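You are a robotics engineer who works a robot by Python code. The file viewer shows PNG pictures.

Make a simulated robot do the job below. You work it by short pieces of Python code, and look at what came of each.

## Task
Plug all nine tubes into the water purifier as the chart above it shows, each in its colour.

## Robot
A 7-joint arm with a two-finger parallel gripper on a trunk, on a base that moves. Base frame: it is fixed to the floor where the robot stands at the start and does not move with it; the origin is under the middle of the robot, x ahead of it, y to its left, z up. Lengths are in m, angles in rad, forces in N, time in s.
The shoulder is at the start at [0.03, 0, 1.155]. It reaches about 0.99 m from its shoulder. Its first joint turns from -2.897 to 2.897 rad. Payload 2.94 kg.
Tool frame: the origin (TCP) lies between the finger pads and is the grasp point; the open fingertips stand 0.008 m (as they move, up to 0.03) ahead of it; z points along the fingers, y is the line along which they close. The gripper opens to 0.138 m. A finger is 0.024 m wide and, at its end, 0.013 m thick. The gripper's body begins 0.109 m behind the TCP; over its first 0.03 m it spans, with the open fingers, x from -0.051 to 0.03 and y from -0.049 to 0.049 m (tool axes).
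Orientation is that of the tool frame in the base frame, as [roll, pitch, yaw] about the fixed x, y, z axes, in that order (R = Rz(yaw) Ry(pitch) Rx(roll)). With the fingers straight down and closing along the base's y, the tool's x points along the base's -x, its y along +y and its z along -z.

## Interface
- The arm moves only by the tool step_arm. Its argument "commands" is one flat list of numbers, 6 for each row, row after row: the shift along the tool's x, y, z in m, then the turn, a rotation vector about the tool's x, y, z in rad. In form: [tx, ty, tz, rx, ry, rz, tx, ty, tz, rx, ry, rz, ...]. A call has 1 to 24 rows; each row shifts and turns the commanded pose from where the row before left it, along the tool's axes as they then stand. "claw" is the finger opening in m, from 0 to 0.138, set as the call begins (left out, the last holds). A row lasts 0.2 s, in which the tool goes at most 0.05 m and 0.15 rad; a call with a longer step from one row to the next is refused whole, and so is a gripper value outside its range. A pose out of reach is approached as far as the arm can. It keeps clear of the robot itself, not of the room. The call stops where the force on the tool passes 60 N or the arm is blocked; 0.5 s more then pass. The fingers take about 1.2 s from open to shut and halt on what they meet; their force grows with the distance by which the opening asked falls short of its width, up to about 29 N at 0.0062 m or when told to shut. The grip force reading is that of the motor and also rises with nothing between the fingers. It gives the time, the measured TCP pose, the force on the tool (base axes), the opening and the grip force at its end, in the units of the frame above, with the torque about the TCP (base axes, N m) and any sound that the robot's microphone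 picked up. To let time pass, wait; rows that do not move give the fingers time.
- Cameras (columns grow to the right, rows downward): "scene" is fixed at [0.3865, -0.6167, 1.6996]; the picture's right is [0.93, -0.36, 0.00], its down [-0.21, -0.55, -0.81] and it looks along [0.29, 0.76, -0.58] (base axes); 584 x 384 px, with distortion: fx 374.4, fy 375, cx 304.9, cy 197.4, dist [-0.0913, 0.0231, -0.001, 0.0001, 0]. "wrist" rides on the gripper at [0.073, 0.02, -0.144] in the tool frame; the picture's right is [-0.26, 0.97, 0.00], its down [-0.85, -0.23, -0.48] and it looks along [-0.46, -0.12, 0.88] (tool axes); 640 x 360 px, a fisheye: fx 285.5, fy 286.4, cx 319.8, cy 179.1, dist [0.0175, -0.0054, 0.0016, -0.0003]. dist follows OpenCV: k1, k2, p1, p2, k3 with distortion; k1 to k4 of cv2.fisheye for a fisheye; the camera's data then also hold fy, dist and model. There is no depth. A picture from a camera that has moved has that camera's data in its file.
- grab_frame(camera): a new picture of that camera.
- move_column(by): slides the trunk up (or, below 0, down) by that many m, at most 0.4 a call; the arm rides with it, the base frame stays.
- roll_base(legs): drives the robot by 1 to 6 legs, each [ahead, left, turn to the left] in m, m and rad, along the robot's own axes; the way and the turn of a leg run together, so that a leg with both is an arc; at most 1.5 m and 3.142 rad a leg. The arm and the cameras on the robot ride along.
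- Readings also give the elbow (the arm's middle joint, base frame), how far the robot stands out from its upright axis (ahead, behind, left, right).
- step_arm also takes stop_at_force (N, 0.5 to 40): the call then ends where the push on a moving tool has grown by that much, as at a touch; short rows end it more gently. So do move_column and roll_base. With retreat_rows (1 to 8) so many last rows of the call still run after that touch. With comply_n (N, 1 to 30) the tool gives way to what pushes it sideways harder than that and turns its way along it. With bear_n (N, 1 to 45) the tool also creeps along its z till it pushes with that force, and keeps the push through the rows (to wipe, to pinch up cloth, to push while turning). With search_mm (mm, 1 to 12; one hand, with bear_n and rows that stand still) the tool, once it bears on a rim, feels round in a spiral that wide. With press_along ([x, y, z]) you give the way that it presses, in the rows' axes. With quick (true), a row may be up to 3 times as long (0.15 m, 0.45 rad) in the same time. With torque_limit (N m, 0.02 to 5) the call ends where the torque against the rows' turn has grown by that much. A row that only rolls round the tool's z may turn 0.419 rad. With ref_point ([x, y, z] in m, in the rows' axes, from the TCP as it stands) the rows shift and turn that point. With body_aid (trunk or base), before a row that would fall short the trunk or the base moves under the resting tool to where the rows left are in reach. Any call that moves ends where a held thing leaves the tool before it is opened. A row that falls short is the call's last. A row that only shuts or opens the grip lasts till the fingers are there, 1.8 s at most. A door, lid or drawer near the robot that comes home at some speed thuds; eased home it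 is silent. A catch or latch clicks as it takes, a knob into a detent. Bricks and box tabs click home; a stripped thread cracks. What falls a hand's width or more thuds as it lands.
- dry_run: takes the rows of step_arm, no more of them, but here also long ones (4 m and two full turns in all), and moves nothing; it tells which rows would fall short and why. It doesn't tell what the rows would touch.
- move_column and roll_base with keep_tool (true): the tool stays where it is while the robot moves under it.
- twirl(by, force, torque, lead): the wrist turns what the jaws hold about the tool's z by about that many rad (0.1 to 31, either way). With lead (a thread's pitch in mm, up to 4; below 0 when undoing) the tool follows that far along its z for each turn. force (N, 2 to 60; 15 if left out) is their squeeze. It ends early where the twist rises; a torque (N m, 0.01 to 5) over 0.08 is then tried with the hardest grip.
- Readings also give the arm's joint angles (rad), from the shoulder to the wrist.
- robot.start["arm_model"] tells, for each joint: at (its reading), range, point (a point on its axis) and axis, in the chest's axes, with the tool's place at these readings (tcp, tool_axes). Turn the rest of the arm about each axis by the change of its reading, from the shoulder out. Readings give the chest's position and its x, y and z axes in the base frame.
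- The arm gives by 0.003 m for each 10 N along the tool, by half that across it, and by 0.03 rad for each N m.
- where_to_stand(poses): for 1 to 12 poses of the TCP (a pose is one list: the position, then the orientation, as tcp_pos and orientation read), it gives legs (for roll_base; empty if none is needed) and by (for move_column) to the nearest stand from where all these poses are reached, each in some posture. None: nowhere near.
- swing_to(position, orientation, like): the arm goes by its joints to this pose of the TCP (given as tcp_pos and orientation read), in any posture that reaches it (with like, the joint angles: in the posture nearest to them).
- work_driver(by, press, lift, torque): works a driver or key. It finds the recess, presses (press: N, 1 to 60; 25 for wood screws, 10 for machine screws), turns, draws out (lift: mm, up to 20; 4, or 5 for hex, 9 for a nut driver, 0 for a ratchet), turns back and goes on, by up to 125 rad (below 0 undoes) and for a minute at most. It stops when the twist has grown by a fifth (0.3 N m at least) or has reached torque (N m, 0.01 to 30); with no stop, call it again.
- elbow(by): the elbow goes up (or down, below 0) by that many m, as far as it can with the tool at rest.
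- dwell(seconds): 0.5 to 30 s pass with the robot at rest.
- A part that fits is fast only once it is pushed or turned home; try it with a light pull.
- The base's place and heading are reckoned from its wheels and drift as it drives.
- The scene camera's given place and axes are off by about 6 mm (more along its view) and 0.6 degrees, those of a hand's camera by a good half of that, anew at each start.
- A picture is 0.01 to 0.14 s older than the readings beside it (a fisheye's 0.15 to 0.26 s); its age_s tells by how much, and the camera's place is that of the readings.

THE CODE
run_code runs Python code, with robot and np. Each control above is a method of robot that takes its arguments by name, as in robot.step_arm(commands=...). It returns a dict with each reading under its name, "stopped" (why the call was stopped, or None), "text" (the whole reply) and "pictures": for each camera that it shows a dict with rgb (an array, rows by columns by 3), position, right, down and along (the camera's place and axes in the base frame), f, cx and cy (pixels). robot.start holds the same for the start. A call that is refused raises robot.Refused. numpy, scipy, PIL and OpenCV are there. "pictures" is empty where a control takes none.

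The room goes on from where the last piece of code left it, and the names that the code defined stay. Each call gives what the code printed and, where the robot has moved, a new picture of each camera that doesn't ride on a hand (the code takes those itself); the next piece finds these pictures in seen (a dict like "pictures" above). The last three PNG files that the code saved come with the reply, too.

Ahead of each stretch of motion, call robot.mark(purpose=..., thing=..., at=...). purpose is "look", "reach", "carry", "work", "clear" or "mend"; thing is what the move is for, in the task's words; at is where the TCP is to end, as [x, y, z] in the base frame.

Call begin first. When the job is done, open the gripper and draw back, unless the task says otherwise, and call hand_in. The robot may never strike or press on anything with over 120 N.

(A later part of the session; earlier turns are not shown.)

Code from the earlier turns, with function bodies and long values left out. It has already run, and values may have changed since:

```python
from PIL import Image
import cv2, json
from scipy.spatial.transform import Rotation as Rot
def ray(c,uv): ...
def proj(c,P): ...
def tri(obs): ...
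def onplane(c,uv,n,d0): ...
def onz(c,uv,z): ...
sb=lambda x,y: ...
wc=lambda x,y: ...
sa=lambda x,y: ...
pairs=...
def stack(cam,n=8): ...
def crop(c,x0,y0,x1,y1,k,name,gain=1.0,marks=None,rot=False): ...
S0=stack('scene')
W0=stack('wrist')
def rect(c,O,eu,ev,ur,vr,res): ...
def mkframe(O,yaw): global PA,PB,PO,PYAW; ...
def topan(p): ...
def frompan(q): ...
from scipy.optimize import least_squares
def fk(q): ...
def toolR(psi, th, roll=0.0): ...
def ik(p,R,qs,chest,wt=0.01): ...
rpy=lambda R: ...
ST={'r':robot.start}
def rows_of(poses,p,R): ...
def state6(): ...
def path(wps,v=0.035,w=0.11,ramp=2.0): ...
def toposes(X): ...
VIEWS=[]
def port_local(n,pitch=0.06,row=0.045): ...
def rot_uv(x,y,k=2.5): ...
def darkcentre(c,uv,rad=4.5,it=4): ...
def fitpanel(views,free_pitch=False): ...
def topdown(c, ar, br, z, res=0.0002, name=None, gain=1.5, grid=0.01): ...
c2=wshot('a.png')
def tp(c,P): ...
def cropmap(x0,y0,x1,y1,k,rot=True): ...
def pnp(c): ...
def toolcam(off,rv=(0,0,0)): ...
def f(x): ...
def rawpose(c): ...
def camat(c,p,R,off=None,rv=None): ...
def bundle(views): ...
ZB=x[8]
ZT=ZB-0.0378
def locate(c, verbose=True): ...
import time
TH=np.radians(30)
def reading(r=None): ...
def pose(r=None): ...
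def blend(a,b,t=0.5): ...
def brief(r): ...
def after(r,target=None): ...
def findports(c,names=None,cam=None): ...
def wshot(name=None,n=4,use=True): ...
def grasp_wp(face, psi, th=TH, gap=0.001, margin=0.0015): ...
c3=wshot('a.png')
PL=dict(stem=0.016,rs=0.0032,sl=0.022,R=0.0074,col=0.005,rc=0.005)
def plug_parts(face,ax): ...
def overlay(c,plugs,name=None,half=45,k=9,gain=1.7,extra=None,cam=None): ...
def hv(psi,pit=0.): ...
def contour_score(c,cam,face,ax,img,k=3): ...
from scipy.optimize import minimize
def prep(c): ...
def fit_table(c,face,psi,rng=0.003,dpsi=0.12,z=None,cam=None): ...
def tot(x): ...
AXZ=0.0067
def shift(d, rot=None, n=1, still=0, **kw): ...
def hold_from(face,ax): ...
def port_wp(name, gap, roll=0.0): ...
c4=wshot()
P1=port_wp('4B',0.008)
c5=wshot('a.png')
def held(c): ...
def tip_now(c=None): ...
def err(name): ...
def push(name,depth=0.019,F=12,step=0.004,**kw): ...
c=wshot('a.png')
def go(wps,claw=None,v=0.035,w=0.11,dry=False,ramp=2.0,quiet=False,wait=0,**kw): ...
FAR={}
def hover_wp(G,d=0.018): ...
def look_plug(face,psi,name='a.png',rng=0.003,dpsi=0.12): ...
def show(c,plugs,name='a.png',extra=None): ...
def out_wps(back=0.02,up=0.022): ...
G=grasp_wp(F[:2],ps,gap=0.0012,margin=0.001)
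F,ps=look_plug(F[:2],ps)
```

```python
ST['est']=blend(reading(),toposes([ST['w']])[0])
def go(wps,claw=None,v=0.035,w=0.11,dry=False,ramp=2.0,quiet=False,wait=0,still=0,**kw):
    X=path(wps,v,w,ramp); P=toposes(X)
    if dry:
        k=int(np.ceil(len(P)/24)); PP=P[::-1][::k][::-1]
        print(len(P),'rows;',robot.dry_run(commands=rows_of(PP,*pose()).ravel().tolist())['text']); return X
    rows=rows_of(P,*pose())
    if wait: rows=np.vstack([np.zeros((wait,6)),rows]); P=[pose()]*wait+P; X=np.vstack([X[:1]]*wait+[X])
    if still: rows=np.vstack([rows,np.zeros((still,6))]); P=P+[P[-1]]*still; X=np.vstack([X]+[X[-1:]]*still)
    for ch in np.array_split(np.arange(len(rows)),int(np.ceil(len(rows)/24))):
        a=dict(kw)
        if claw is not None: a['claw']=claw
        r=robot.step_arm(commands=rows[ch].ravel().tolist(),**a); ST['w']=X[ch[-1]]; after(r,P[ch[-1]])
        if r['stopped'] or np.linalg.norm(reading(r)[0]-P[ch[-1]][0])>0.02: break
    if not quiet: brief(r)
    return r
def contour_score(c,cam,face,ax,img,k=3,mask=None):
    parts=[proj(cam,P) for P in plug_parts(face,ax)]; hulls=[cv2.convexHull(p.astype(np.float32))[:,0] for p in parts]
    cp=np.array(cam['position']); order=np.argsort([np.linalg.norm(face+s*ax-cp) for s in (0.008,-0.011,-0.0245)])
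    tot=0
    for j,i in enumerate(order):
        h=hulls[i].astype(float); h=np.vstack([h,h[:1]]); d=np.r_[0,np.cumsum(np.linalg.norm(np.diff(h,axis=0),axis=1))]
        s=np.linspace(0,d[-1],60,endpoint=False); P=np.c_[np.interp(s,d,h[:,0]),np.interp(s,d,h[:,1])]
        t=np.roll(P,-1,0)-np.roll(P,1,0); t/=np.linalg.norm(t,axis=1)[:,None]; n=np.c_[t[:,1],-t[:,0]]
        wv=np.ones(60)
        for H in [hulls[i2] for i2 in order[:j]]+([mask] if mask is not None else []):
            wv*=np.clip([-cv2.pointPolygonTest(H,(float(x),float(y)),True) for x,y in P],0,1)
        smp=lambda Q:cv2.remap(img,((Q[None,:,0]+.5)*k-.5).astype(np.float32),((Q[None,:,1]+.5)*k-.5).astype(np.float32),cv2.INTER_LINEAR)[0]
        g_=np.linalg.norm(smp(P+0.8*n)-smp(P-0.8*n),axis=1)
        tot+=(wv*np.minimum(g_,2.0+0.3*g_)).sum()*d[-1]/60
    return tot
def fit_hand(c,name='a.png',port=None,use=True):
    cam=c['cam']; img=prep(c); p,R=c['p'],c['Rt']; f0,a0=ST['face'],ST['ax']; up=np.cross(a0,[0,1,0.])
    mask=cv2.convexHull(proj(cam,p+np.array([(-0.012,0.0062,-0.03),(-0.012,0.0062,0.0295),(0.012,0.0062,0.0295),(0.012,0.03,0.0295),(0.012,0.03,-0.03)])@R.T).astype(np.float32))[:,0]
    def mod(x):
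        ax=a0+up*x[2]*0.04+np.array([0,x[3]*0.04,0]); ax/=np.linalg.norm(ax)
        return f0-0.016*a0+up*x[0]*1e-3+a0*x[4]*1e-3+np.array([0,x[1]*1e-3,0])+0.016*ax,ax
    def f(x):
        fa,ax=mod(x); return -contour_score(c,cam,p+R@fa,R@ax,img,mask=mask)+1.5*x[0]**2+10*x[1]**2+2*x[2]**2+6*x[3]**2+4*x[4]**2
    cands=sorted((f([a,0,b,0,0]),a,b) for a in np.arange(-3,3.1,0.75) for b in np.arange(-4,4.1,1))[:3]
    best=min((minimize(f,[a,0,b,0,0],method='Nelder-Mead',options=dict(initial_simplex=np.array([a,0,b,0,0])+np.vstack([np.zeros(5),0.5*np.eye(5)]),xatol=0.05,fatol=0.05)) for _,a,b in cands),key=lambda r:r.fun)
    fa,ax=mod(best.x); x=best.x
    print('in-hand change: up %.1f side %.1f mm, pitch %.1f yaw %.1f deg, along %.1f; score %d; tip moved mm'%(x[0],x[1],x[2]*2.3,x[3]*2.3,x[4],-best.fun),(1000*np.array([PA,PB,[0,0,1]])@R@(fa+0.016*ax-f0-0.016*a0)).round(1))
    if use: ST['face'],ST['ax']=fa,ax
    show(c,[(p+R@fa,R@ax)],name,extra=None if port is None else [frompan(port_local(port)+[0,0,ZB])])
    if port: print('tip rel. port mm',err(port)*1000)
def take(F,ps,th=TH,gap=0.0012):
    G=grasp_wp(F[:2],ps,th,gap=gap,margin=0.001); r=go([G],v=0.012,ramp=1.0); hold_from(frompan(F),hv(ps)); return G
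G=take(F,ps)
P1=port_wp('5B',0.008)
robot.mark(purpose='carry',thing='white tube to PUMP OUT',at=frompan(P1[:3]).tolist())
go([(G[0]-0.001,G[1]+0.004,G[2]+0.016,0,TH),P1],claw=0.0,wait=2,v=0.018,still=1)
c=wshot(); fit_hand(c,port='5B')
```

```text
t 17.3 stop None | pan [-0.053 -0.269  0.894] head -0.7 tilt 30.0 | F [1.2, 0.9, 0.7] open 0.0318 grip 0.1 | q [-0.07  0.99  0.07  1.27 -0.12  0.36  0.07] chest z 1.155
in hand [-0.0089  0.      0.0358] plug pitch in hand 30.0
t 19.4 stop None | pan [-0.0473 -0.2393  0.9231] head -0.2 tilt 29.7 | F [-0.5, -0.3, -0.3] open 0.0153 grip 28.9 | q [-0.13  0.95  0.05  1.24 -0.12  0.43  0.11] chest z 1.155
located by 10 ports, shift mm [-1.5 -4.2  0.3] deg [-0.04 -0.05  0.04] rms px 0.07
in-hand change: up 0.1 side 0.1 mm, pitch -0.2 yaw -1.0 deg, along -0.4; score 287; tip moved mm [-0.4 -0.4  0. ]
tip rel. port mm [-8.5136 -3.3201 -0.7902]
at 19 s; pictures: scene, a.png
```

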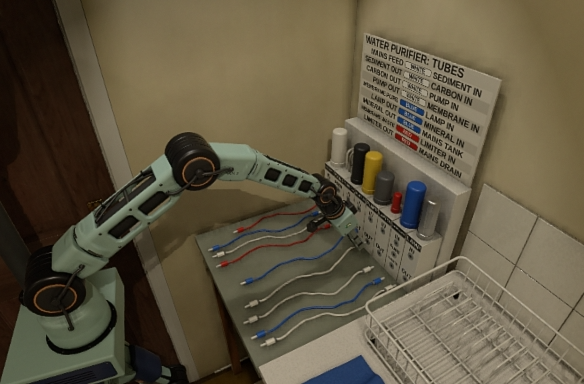

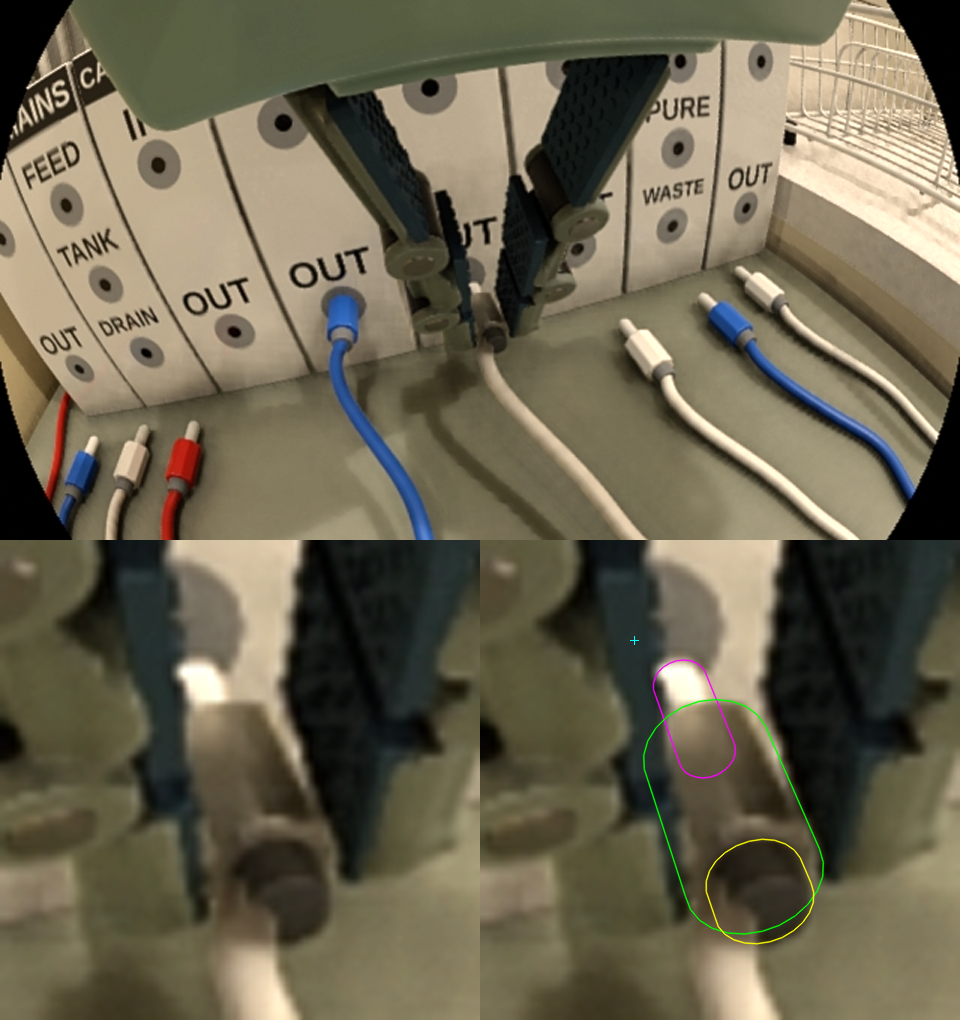

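```python
print([robot.grab_frame(camera='wrist')['pictures']['wrist']['age_s'] for _ in range(3)])
r=robot.step_arm(commands=[0]*6); after(r); brief(r)
c=wshot(); fit_hand(c,port='5B')
```

```text
[0.231, 0.231, 0.231]
t 19.7 stop None | pan [-0.0474 -0.2395  0.923 ] head -0.2 tilt 29.9 | F [-0.6, -0.4, -0.5] open 0.0153 grip 29.2 | q [-0.13  0.95  0.05  1.25 -0.12  0.43  0.11] chest z 1.155
    mean force: [0.21, 0.13, 0.11]
located by 11 ports, shift mm [-0.1 -0.4  0.4] deg [-0.01  0.03  0.02] rms px 0.12
in-hand change: up 0.1 side -0.1 mm, pitch -0.0 yaw 0.0 deg, along 0.2; score 295; tip moved mm [ 0.2 -0.1  0.1]
tip rel. port mm [-6.5365 -0.0357 -0.6848]
at 20 s; pictures: scene, a.png
```

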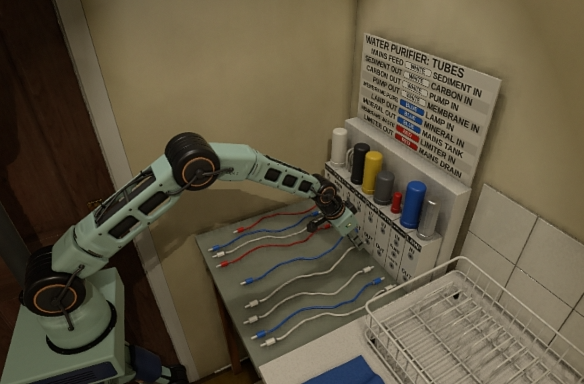

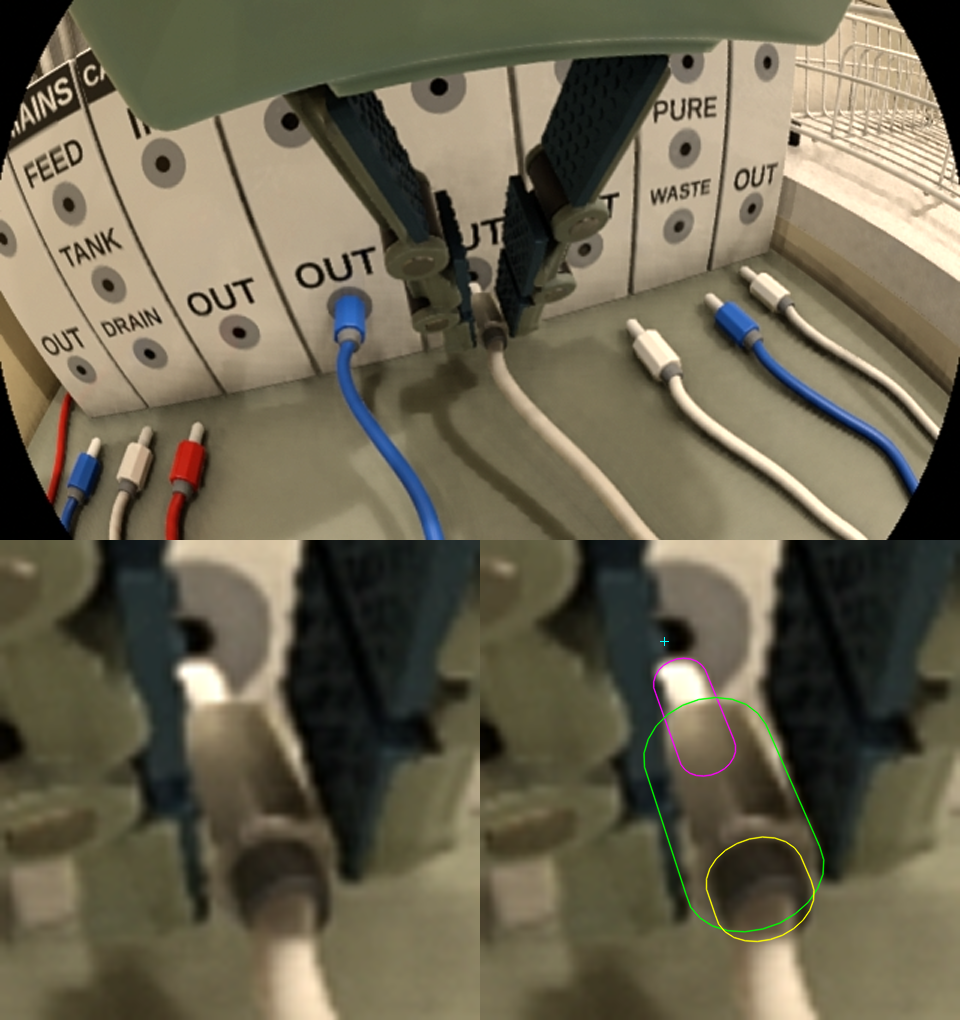

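```python
def insert(port,thing,**kw):
    robot.mark(purpose='work',thing=thing,at=frompan(port_wp(port,-0.016)[:3]).tolist())
    r=push(port,**kw); ok='snap' in r['text']; DONE[port]=ok; return ok
DONE={'4B':True}
ok=insert('5B','white tube into PUMP OUT')
if ok:
    F,ps=FAR['W4']; G=grasp_wp(F[:2],ps,gap=0.0012,margin=0.001)
    robot.mark(purpose='reach',thing='white tube',at=frompan(G[:3]).tolist())
    go(out_wps()+[(-0.07,-0.36,0.94,0,TH),hover_wp(G)],claw=0.030,wait=1,v=0.03,still=2)
    F,ps=look_plug(F[:2],ps)
```

```text
t 21.9 stop stopped in row 7: the force on the tool changed by as much as was asked; the commanded pose now lies on the row's line, as far along as the tool got | pan [-0.0311 -0.2399  0.9242] head -0.0 tilt 29.5 | F [-2.2, -2.4, 0.1] open 0.0153 grip 28.8 | q [-0.13  1.    0.06  1.13 -0.12  0.5   0.1 ] chest z 1.155
    stopped in row 7: the force on the tool changed by as much as was asked; the commanded pose now lies on the row's line, as far along as the tool got
tip rel. port mm [ 9.9985 -0.4695 -0.6471] torque [-0.04, 0.05, -0.05]
at 22 s; pictures: scene
```

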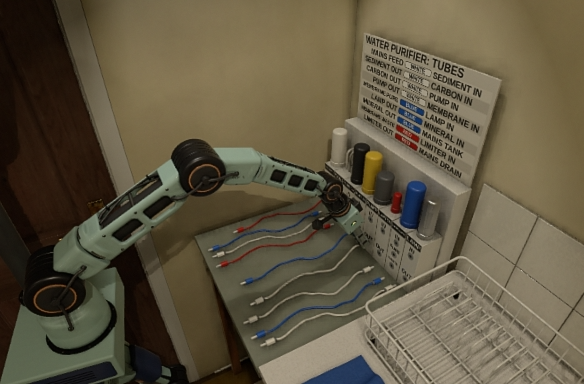

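```python
c=wshot(); fit_hand(c,port='5B',use=False)
p,R=pose(); rows=[np.r_[R.T@(PA*0.003),0,0,0]]*4
r=robot.step_arm(commands=np.array(rows).ravel().tolist(),stop_at_force=20); after(r); brief(r); print(err('5B')*1000)
c=wshot(); fit_hand(c,'b.png',port='5B',use=False)
```

```text
located by 14 ports, shift mm [ 0.4  0.  -0.3] deg [-0.01 -0.   -0.01] rms px 0.10
in-hand change: up 0.2 side -0.0 mm, pitch 4.0 yaw -0.6 deg, along 0.2; score 301; tip moved mm [ 0.2 -0.4  2.5]
tip rel. port mm [10.071  -0.4426 -0.6432]
t 22.9 stop None | pan [-0.0263 -0.2396  0.9252] head -0.0 tilt 28.9 | F [-15.6, -3.2, 2.9] open 0.0153 grip 29.1 | q [-0.13  1.03  0.06  1.08 -0.12  0.53  0.09] chest z 1.1542
    heard: snap
[14.5073 -0.1264 -0.0589]
located by 14 ports, shift mm [-2.5 -0.8 -0.5] deg [ 0.01 -0.13 -0.03] rms px 0.12
in-hand change: up 0.1 side -0.0 mm, pitch 2.5 yaw -0.7 deg, along 0.1; score 299; tip moved mm [ 0.1 -0.4  1.5]
tip rel. port mm [11.9308 -0.4591 -0.5285]
at 23 s; pictures: scene, a.png, b.png
```

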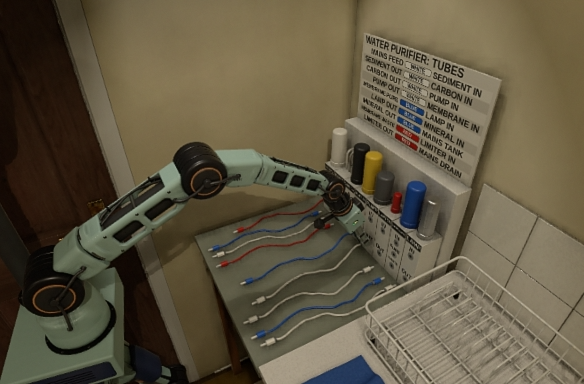

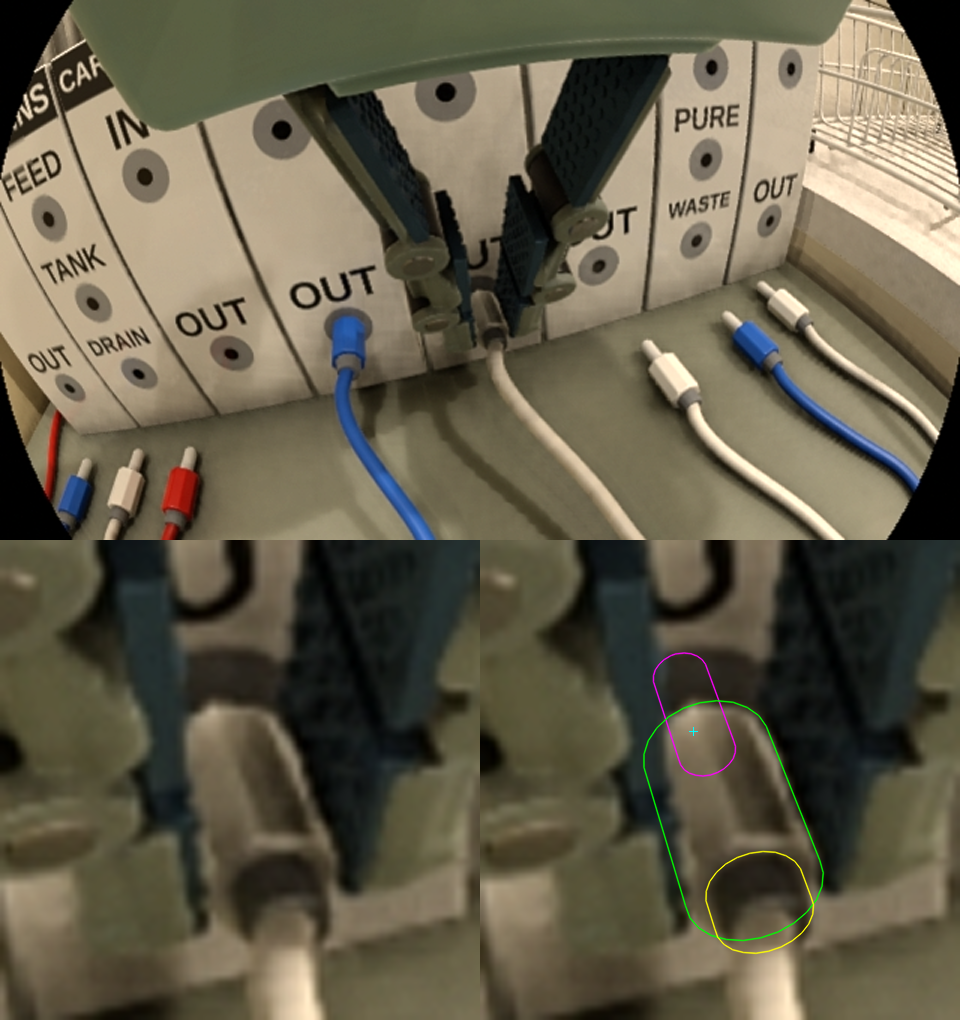

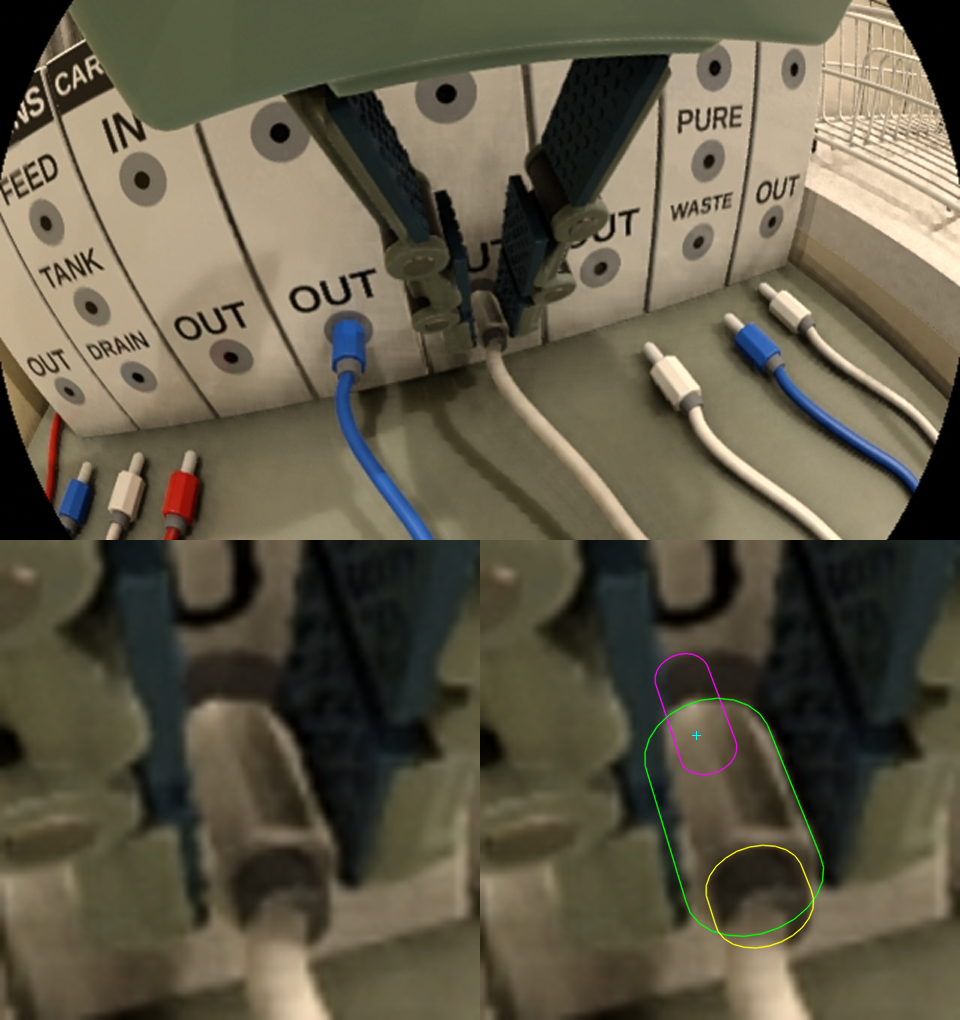

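```python
ST['est']=reading(); DONE['5B']=True
def tug(want=4.0):
    # ease off the push and pull lightly; returns the pull felt
    Fa=np.array(ST['r']['contact_force'])@PA
    if Fa>2.5: print('already pulling %.1f N'%Fa); return Fa
    d=float(np.clip((want-Fa)*0.0003,0.001,0.008)); r=shift([-d,0,0],n=1,still=1); Fa=np.array(r['contact_force'])@PA; print('pull %.1f N after %.1f mm'%(Fa,d*1e3)); return Fa
tug()
F,ps=FAR['W4']; G=grasp_wp(F[:2],ps,gap=0.0012,margin=0.001)
```

```text
t 23.4 stop None | pan [-0.0266 -0.2396  0.9251] head -0.1 tilt 29.7 | F [-2.3, -1.6, 0.7] open 0.0153 grip 29.0 | q [-0.13  1.01  0.06  1.12 -0.12  0.5   0.1 ] chest z 1.1545
pull -2.5 N after 6.0 mm
at 23 s; pictures: scene
```

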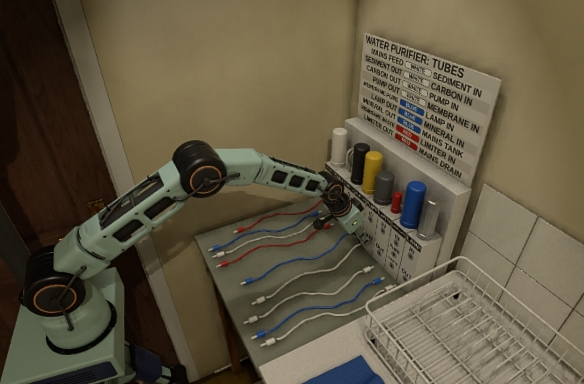

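```python
def tug(want=4.0):
    Fa=np.array(ST['r']['contact_force'])@PA
    if Fa>2.5: print('already pulling %.1f N'%Fa); ST['est']=reading(); return Fa
    d=float(np.clip((want-Fa)*0.00045,0.001,0.012)); r=shift([-d,0,0],n=1,still=1); Fa=np.array(r['contact_force'])@PA; print('pull %.1f N after %.1f mm'%(Fa,d*1e3)); ST['est']=reading(); return Fa
def unload():
    # the commanded pose lies off the measured one by the arm's give
    p,R=reading(); F_=np.array(ST['r']['contact_force']); ST['est']=(p-PA*(F_@PA)*0.0004,R)
if tug()>2:
    unload()
    robot.mark(purpose='reach',thing='white tube',at=frompan(G[:3]).tolist())
    go(out_wps()+[(-0.07,-0.36,0.94,0,TH),hover_wp(G)],claw=0.030,wait=1,v=0.03,still=2)
    F,ps=look_plug(F[:2],ps)
```

```text
t 23.9 stop None | pan [-0.0268 -0.2395  0.925 ] head -0.1 tilt 30.1 | F [1.4, -0.5, -0.8] open 0.0153 grip 29.1 | q [-0.13  1.01  0.06  1.13 -0.12  0.48  0.1 ] chest z 1.1546
pull 1.3 N after 2.9 mm
at 24 s; pictures: scene
```

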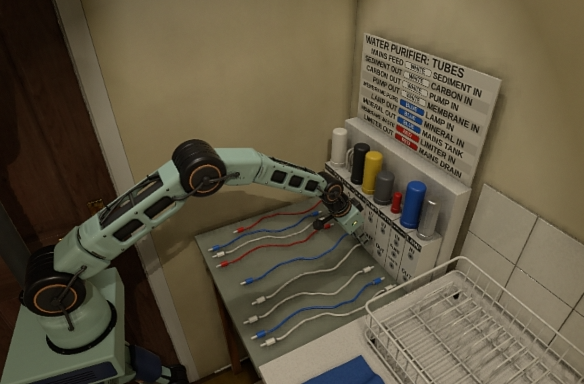

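```python
unload()
robot.mark(purpose='reach',thing='white tube',at=frompan(G[:3]).tolist())
go(out_wps()+[(-0.07,-0.36,0.94,0,TH),hover_wp(G)],claw=0.030,wait=1,v=0.03,still=2)
F,ps=look_plug(F[:2],ps)
def scene_top(name='b.png',z=None,res=0.0006):
    c=stack('scene',6); c['position']=np.array(c['position'])+SOFF
    R_=np.array([c['right'],c['down'],c['along']])@Rot.from_rotvec(SRV).as_matrix().T; c['right'],c['down'],c['along']=R_
    topdown(c,(-0.49,0.03),(-0.48,0.11),ZT+AXZ if z is None else z,res=res,name=name,gain=1.7,grid=0.05); return c
# line the scene camera up with the wrist camera's frame
nearpts={'R1n':0,'B1n':0,'W1n':0,'R2n':0,'B2n':0,'W2n':0,'W3n':0,'B3n':0,'B1f':0,'W1f':0,'R2f':0,'B2f':0,'W2f':0,'W3f':0,'B3f':0,'W4f':0}
Pw=[onz(W0['cam'],wc(*pairs[k][1]),ZT+AXZ)[0] for k in nearpts]; Us=[sb(*pairs[k][0]) for k in nearpts]
for k,n in {'1B':'p1out','2B':'p2c','3B':'p3','4B':'p4','5B':'p5','6B':'p6','7B':'p7','8B':'p8','1T':'p1in','2M':'p2b','7M':'p7b'}.items():
    Pw.append(frompan(port_local(k)+[0,0,ZB])); Us.append(sb(*pairs[n][0]))
def scam(x):
    d=dict(S0); d['position']=np.array(S0['position'])+x[:3]; d['right'],d['down'],d['along']=np.array([S0['right'],S0['down'],S0['along']])@Rot.from_rotvec(x[3:]).as_matrix().T; return d
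r=least_squares(lambda x:np.r_[(proj(scam(x),Pw)-Us).ravel()/0.4,x[:3]/0.015,x[3:]/0.02],np.zeros(6),x_scale=0.001); SOFF,SRV=r.x[:3],r.x[3:]; print(r.x,0.4*np.sqrt(np.mean(r.fun[:-6]**2)))
sc_=scene_top()
```

```text
t 26.8 stop None | pan [-0.063  -0.4031  0.9119] head -1.5 tilt 29.9 | F [-0.8, 1.0, -0.5] open 0.0297 grip 0.1 | q [ 0.22  0.99  0.2   1.23 -0.09  0.43 -0.19] chest z 1.1546
    mean force: [-0.05, -0.16, -0.11]
located by 6 ports, shift mm [0.1 0.1 0.7] deg [ 0.06  0.18 -0.  ] rms px 1.02
plug [-0.0317 -0.4049  0.867 ] heading -2.0 score 344
[ 0.0128 -0.0124  0.0011 -0.0007  0.0055  0.0005] 0.3327132676421814
at 27 s; pictures: scene, a.png, b.png
```

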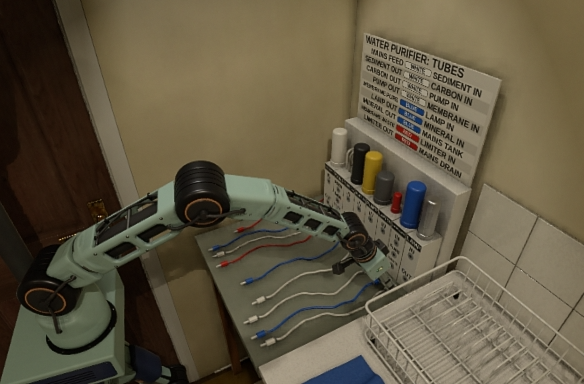

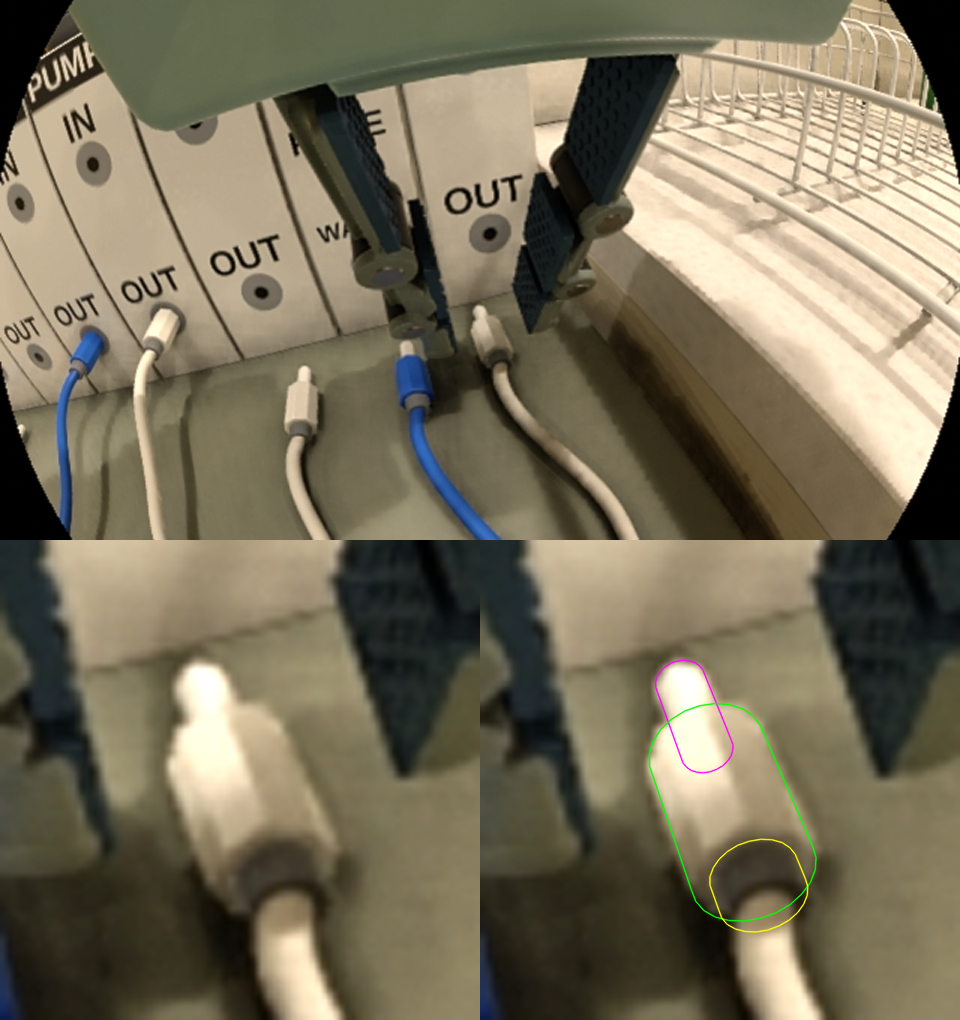

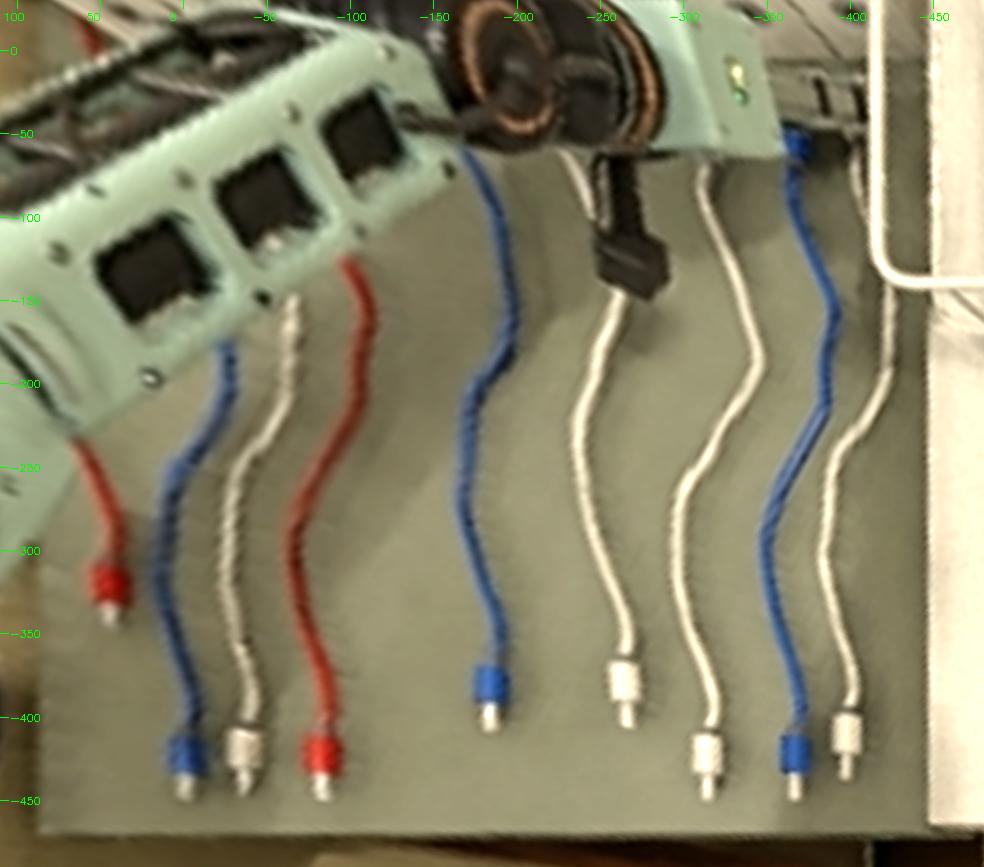

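```python
_loc=locate
def locate(c,verbose=True):
    for _ in range(3):
        cam=_loc(c,False); ks=list(c.get('ports',{}))
        if len(ks)<3: break
        e=np.array([np.linalg.norm(proj(cam,frompan(port_local(k)+[0,0,ZB]))[0]-c['ports'][k]) for k in ks])
        if e.max()<0.8: break
        del c['ports'][ks[int(e.argmax())]]
    return _loc(c,verbose)
c=VIEWS[-1]; locate(c); ST['est']=(c['p'],c['Rt']); F,ps,_=fit_table(c,F[:2],ps,rng=0.0015,z=ZT+AXZ); print(F,ps)
G=take(F,ps)
robot.mark(purpose='carry',thing='white tube to CARBON OUT',at=frompan(port_wp('3B',0.008)[:3]).tolist())
go([(G[0]-0.01,G[1],G[2]+0.05,0,TH),(-0.12,-0.395,1.08,0,TH),(-0.21,-0.39,1.21,0,TH)],claw=0.0,wait=2,v=0.03)
c=stack('scene',4); crop(c,140,20,460,384,3,'a.png',1.5);
```

```text
located by 5 ports, shift mm [0.5 0.  0.3] deg [-0.03  0.13 -0.04] rms px 0.06
[-0.0317 -0.4049  0.867 ] -0.03290729949656002
t 27.8 stop None | pan [-0.057  -0.4026  0.8916] head -1.9 tilt 30.1 | F [-0.8, -0.1, 1.6] open 0.0297 grip 0.1 | q [ 0.21  1.03  0.19  1.2  -0.09  0.4  -0.18] chest z 1.1555
in hand [-0.0096  0.      0.0348] plug pitch in hand 30.1
t 32.0 stop None | pan [-0.2133 -0.3894  1.2085] head -0.4 tilt 30.1 | F [0.5, -0.3, -0.2] open 0.0152 grip 28.5 | q [ 0.41  0.26  0.32  1.56  0.07  0.82 -0.29] chest z 1.1555
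at 32 s; pictures: scene, a.png
```

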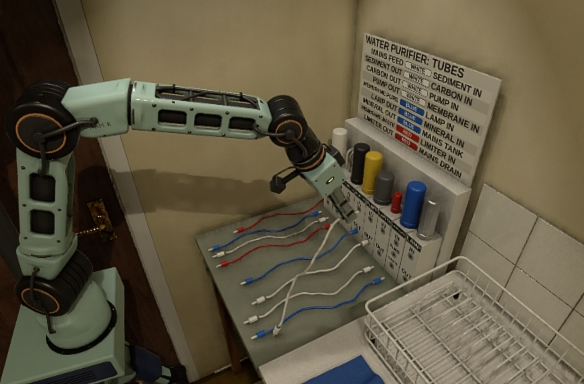

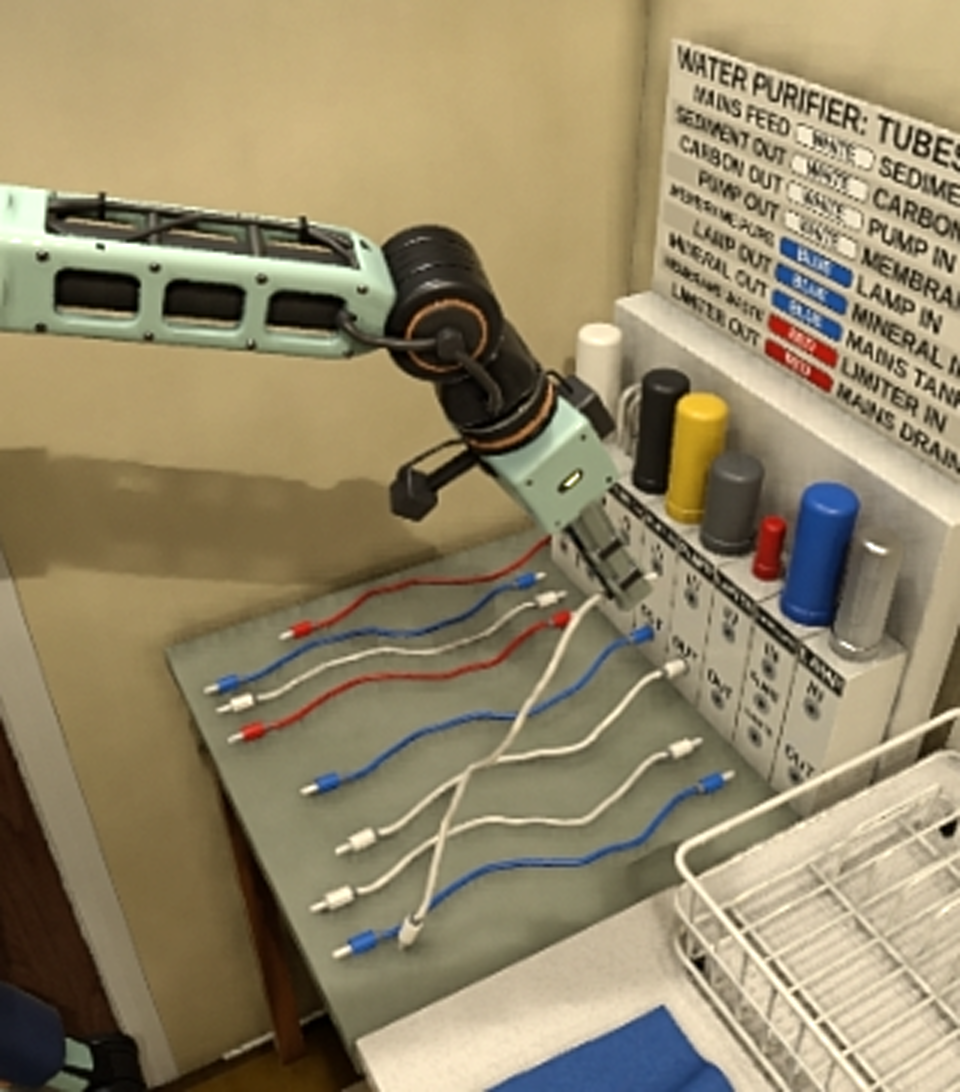

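```python
def scn(n=5):
    c=stack('scene',n); c['position']=np.array(c['position'])+SOFF
    c['right'],c['down'],c['along']=np.array([c['right'],c['down'],c['along']])@Rot.from_rotvec(SRV).as_matrix().T; return c
c=scn(); m=cropmap(140,20,460,384,3,False)
for b in (-0.37,-0.39,-0.41):
    print(b,topan(onplane(c,[m(403,946),m(417,915),m(462,780),m(520,715),m(580,615)],PB,PO@PB+b)).round(3).tolist())
cw=wshot('a.png',use=False)
```

```text
-0.37 [[-0.388, -0.37, 0.841], [-0.372, -0.37, 0.876], [-0.325, -0.37, 1.022], [-0.272, -0.37, 1.069], [-0.22, -0.37, 1.151]]
-0.39 [[-0.395, -0.39, 0.872], [-0.38, -0.39, 0.906], [-0.334, -0.39, 1.047], [-0.284, -0.39, 1.093], [-0.234, -0.39, 1.171]]
-0.41 [[-0.402, -0.41, 0.904], [-0.388, -0.41, 0.936], [-0.344, -0.41, 1.072], [-0.295, -0.41, 1.116], [-0.247, -0.41, 1.191]]
located by 14 ports, shift mm [1.9 0.  0.3] deg [ 0.04 -0.07 -0.06] rms px 0.04
at 32 s; pictures: a.png
```

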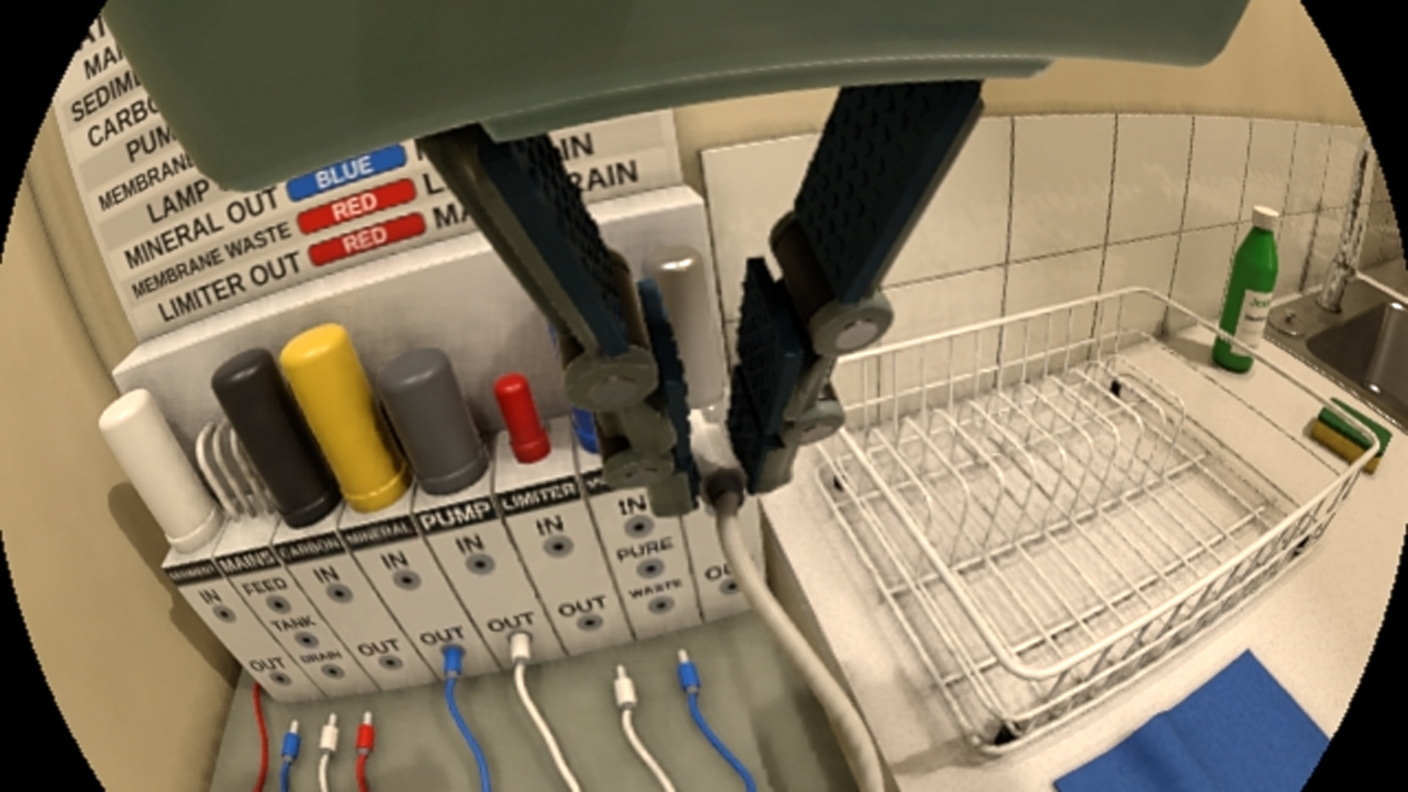

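```python
go([(-0.225,-0.385,1.27,0,TH),(-0.23,-0.34,1.295,0,TH),(-0.23,-0.18,1.295,0,TH),(-0.23,-0.135,1.275,0,TH)],v=0.025,ramp=3)
c=scn(); crop(c,140,20,460,384,3,'a.png',1.5);
```

```text
t 35.8 stop None | pan [-0.2284 -0.1378  1.2743] head 0.1 tilt 30.0 | F [-0.8, 0.9, -0.6] open 0.0148 grip 29.2 | q [-0.03  0.19  0.44  1.47 -0.28  1.    0.39] chest z 1.1555
at 38 s; pictures: scene, a.png
```

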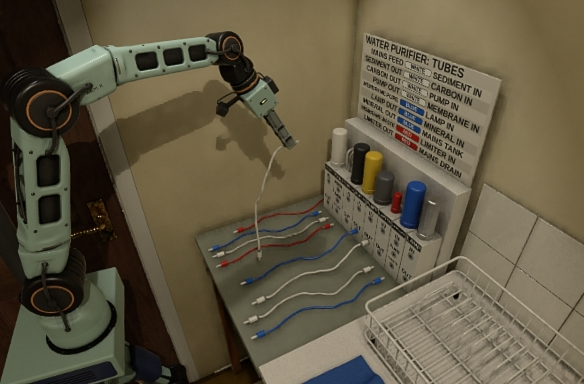

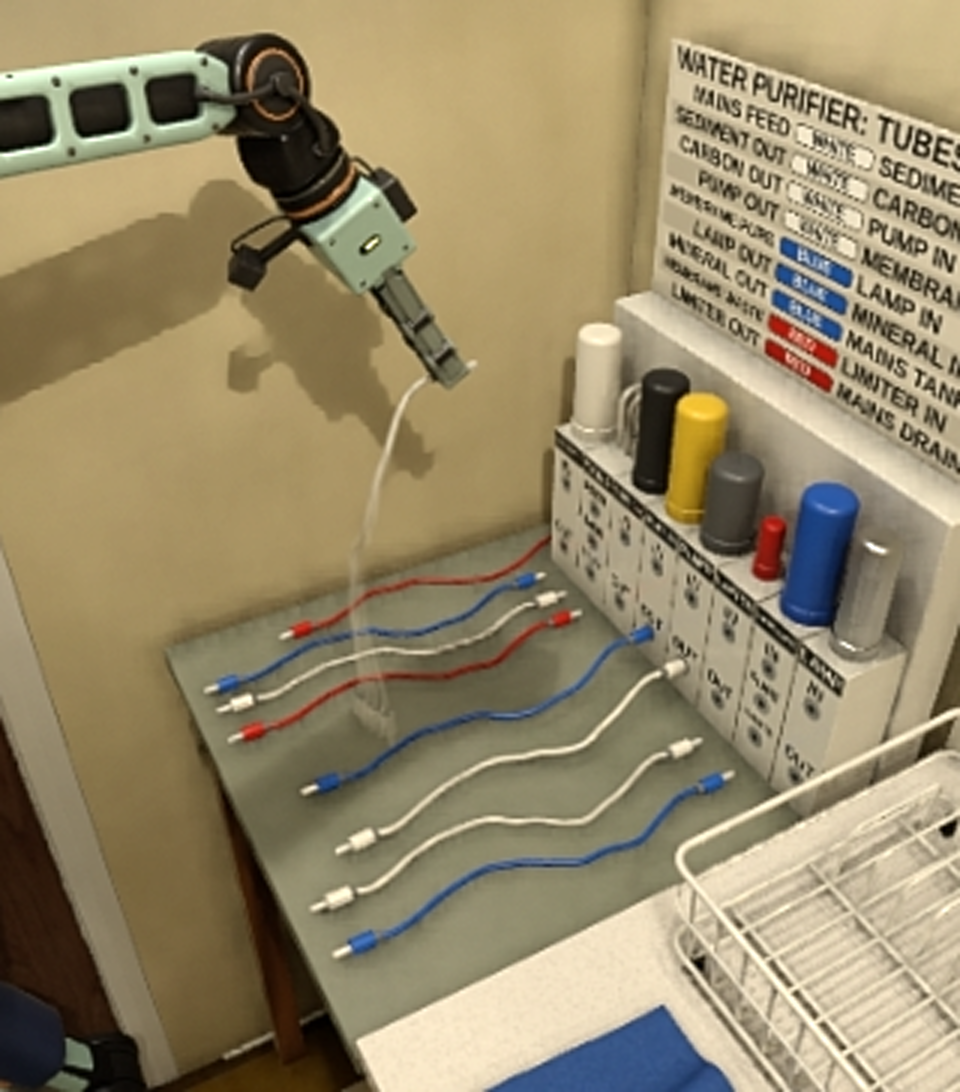

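```python
fr=[]
for i in range(10):
    o=robot.grab_frame(camera='scene'); fr.append(o['pictures']['scene']['rgb'][130:290,235:305]); time.sleep(0.1)
im=np.hstack(fr); Image.fromarray(cv2.resize(np.clip(im*1.6,0,255).astype(np.uint8),None,fx=2.5,fy=2.5,interpolation=cv2.INTER_CUBIC)).save('a.png')
for b in (-0.12,-0.14,-0.16): print(topan(onplane(c,[(260,258)],PB,PO@PB+b)))
```

```text
[[-0.3171 -0.12    0.8718]]
[[-0.324  -0.14    0.8926]]
[[-0.3308 -0.16    0.9135]]
at 40 s; pictures: a.png
```

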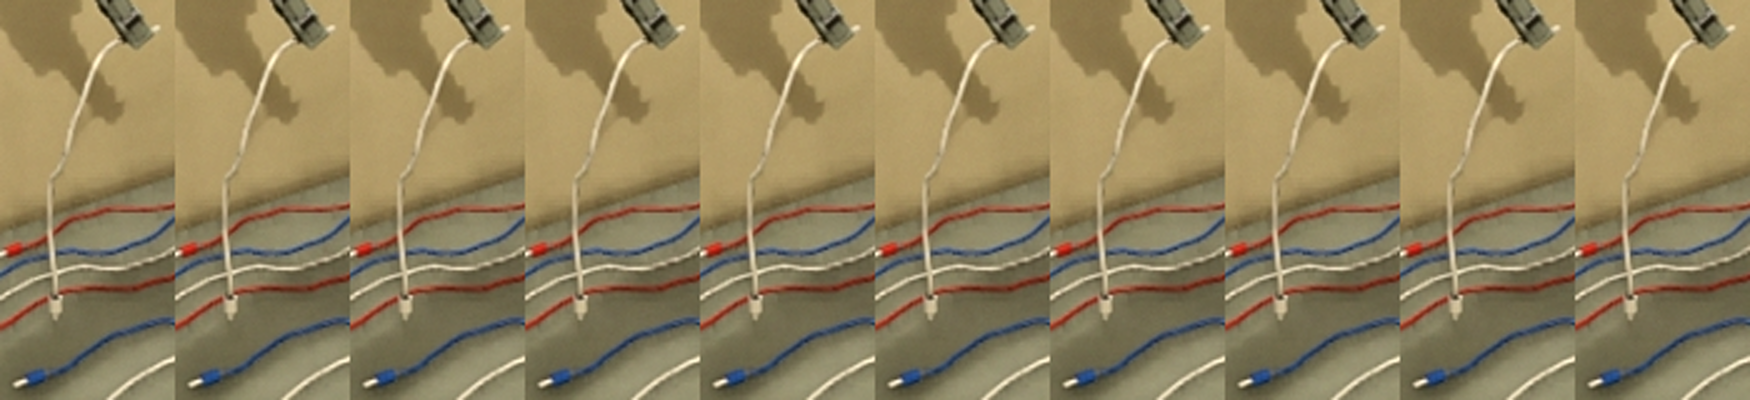

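```python
P1=port_wp('3B',0.008)
def lay(b0,P1,th=TH):
    b1=P1[1]; L=lambda t:b0+(b1-b0)*t
    return [(-0.315,b0,1.262,0,th),(-0.312,b0,1.235,0,th),(-0.22,L(.2),1.205,0,th),(-0.125,L(.5),1.125,0,th),(-0.072,L(.8),max(1.02,P1[2]+0.03),0,th),P1+[-0.004,0,0.008,0,0,0],P1]
go(lay(-0.135,P1),v=0.026,still=2)
c=wshot(); fit_hand(c,port='3B'); sc_=scene_top(res=0.0008)
```

```text
t 46.7 stop None | pan [-0.0507 -0.1207  0.9237] head 0.1 tilt 30.0 | F [0.1, 0.1, 0.0] open 0.0148 grip 28.9 | q [-0.4   0.98 -0.09  1.19 -0.08  0.46  0.29] chest z 1.1541
    mean force: [-0.07, 0.0, -0.24]
located by 12 ports, shift mm [ 0.1 -0.7  1. ] deg [-0.04 -0.11  0.01] rms px 0.10
in-hand change: up 1.2 side -0.3 mm, pitch -1.3 yaw 0.5 deg, along 0.1; score 251; tip moved mm [ 0.1 -0.   0.5]
tip rel. port mm [-9.501  -1.2776  2.4597]
at 47 s; pictures: scene, a.png, b.png
```

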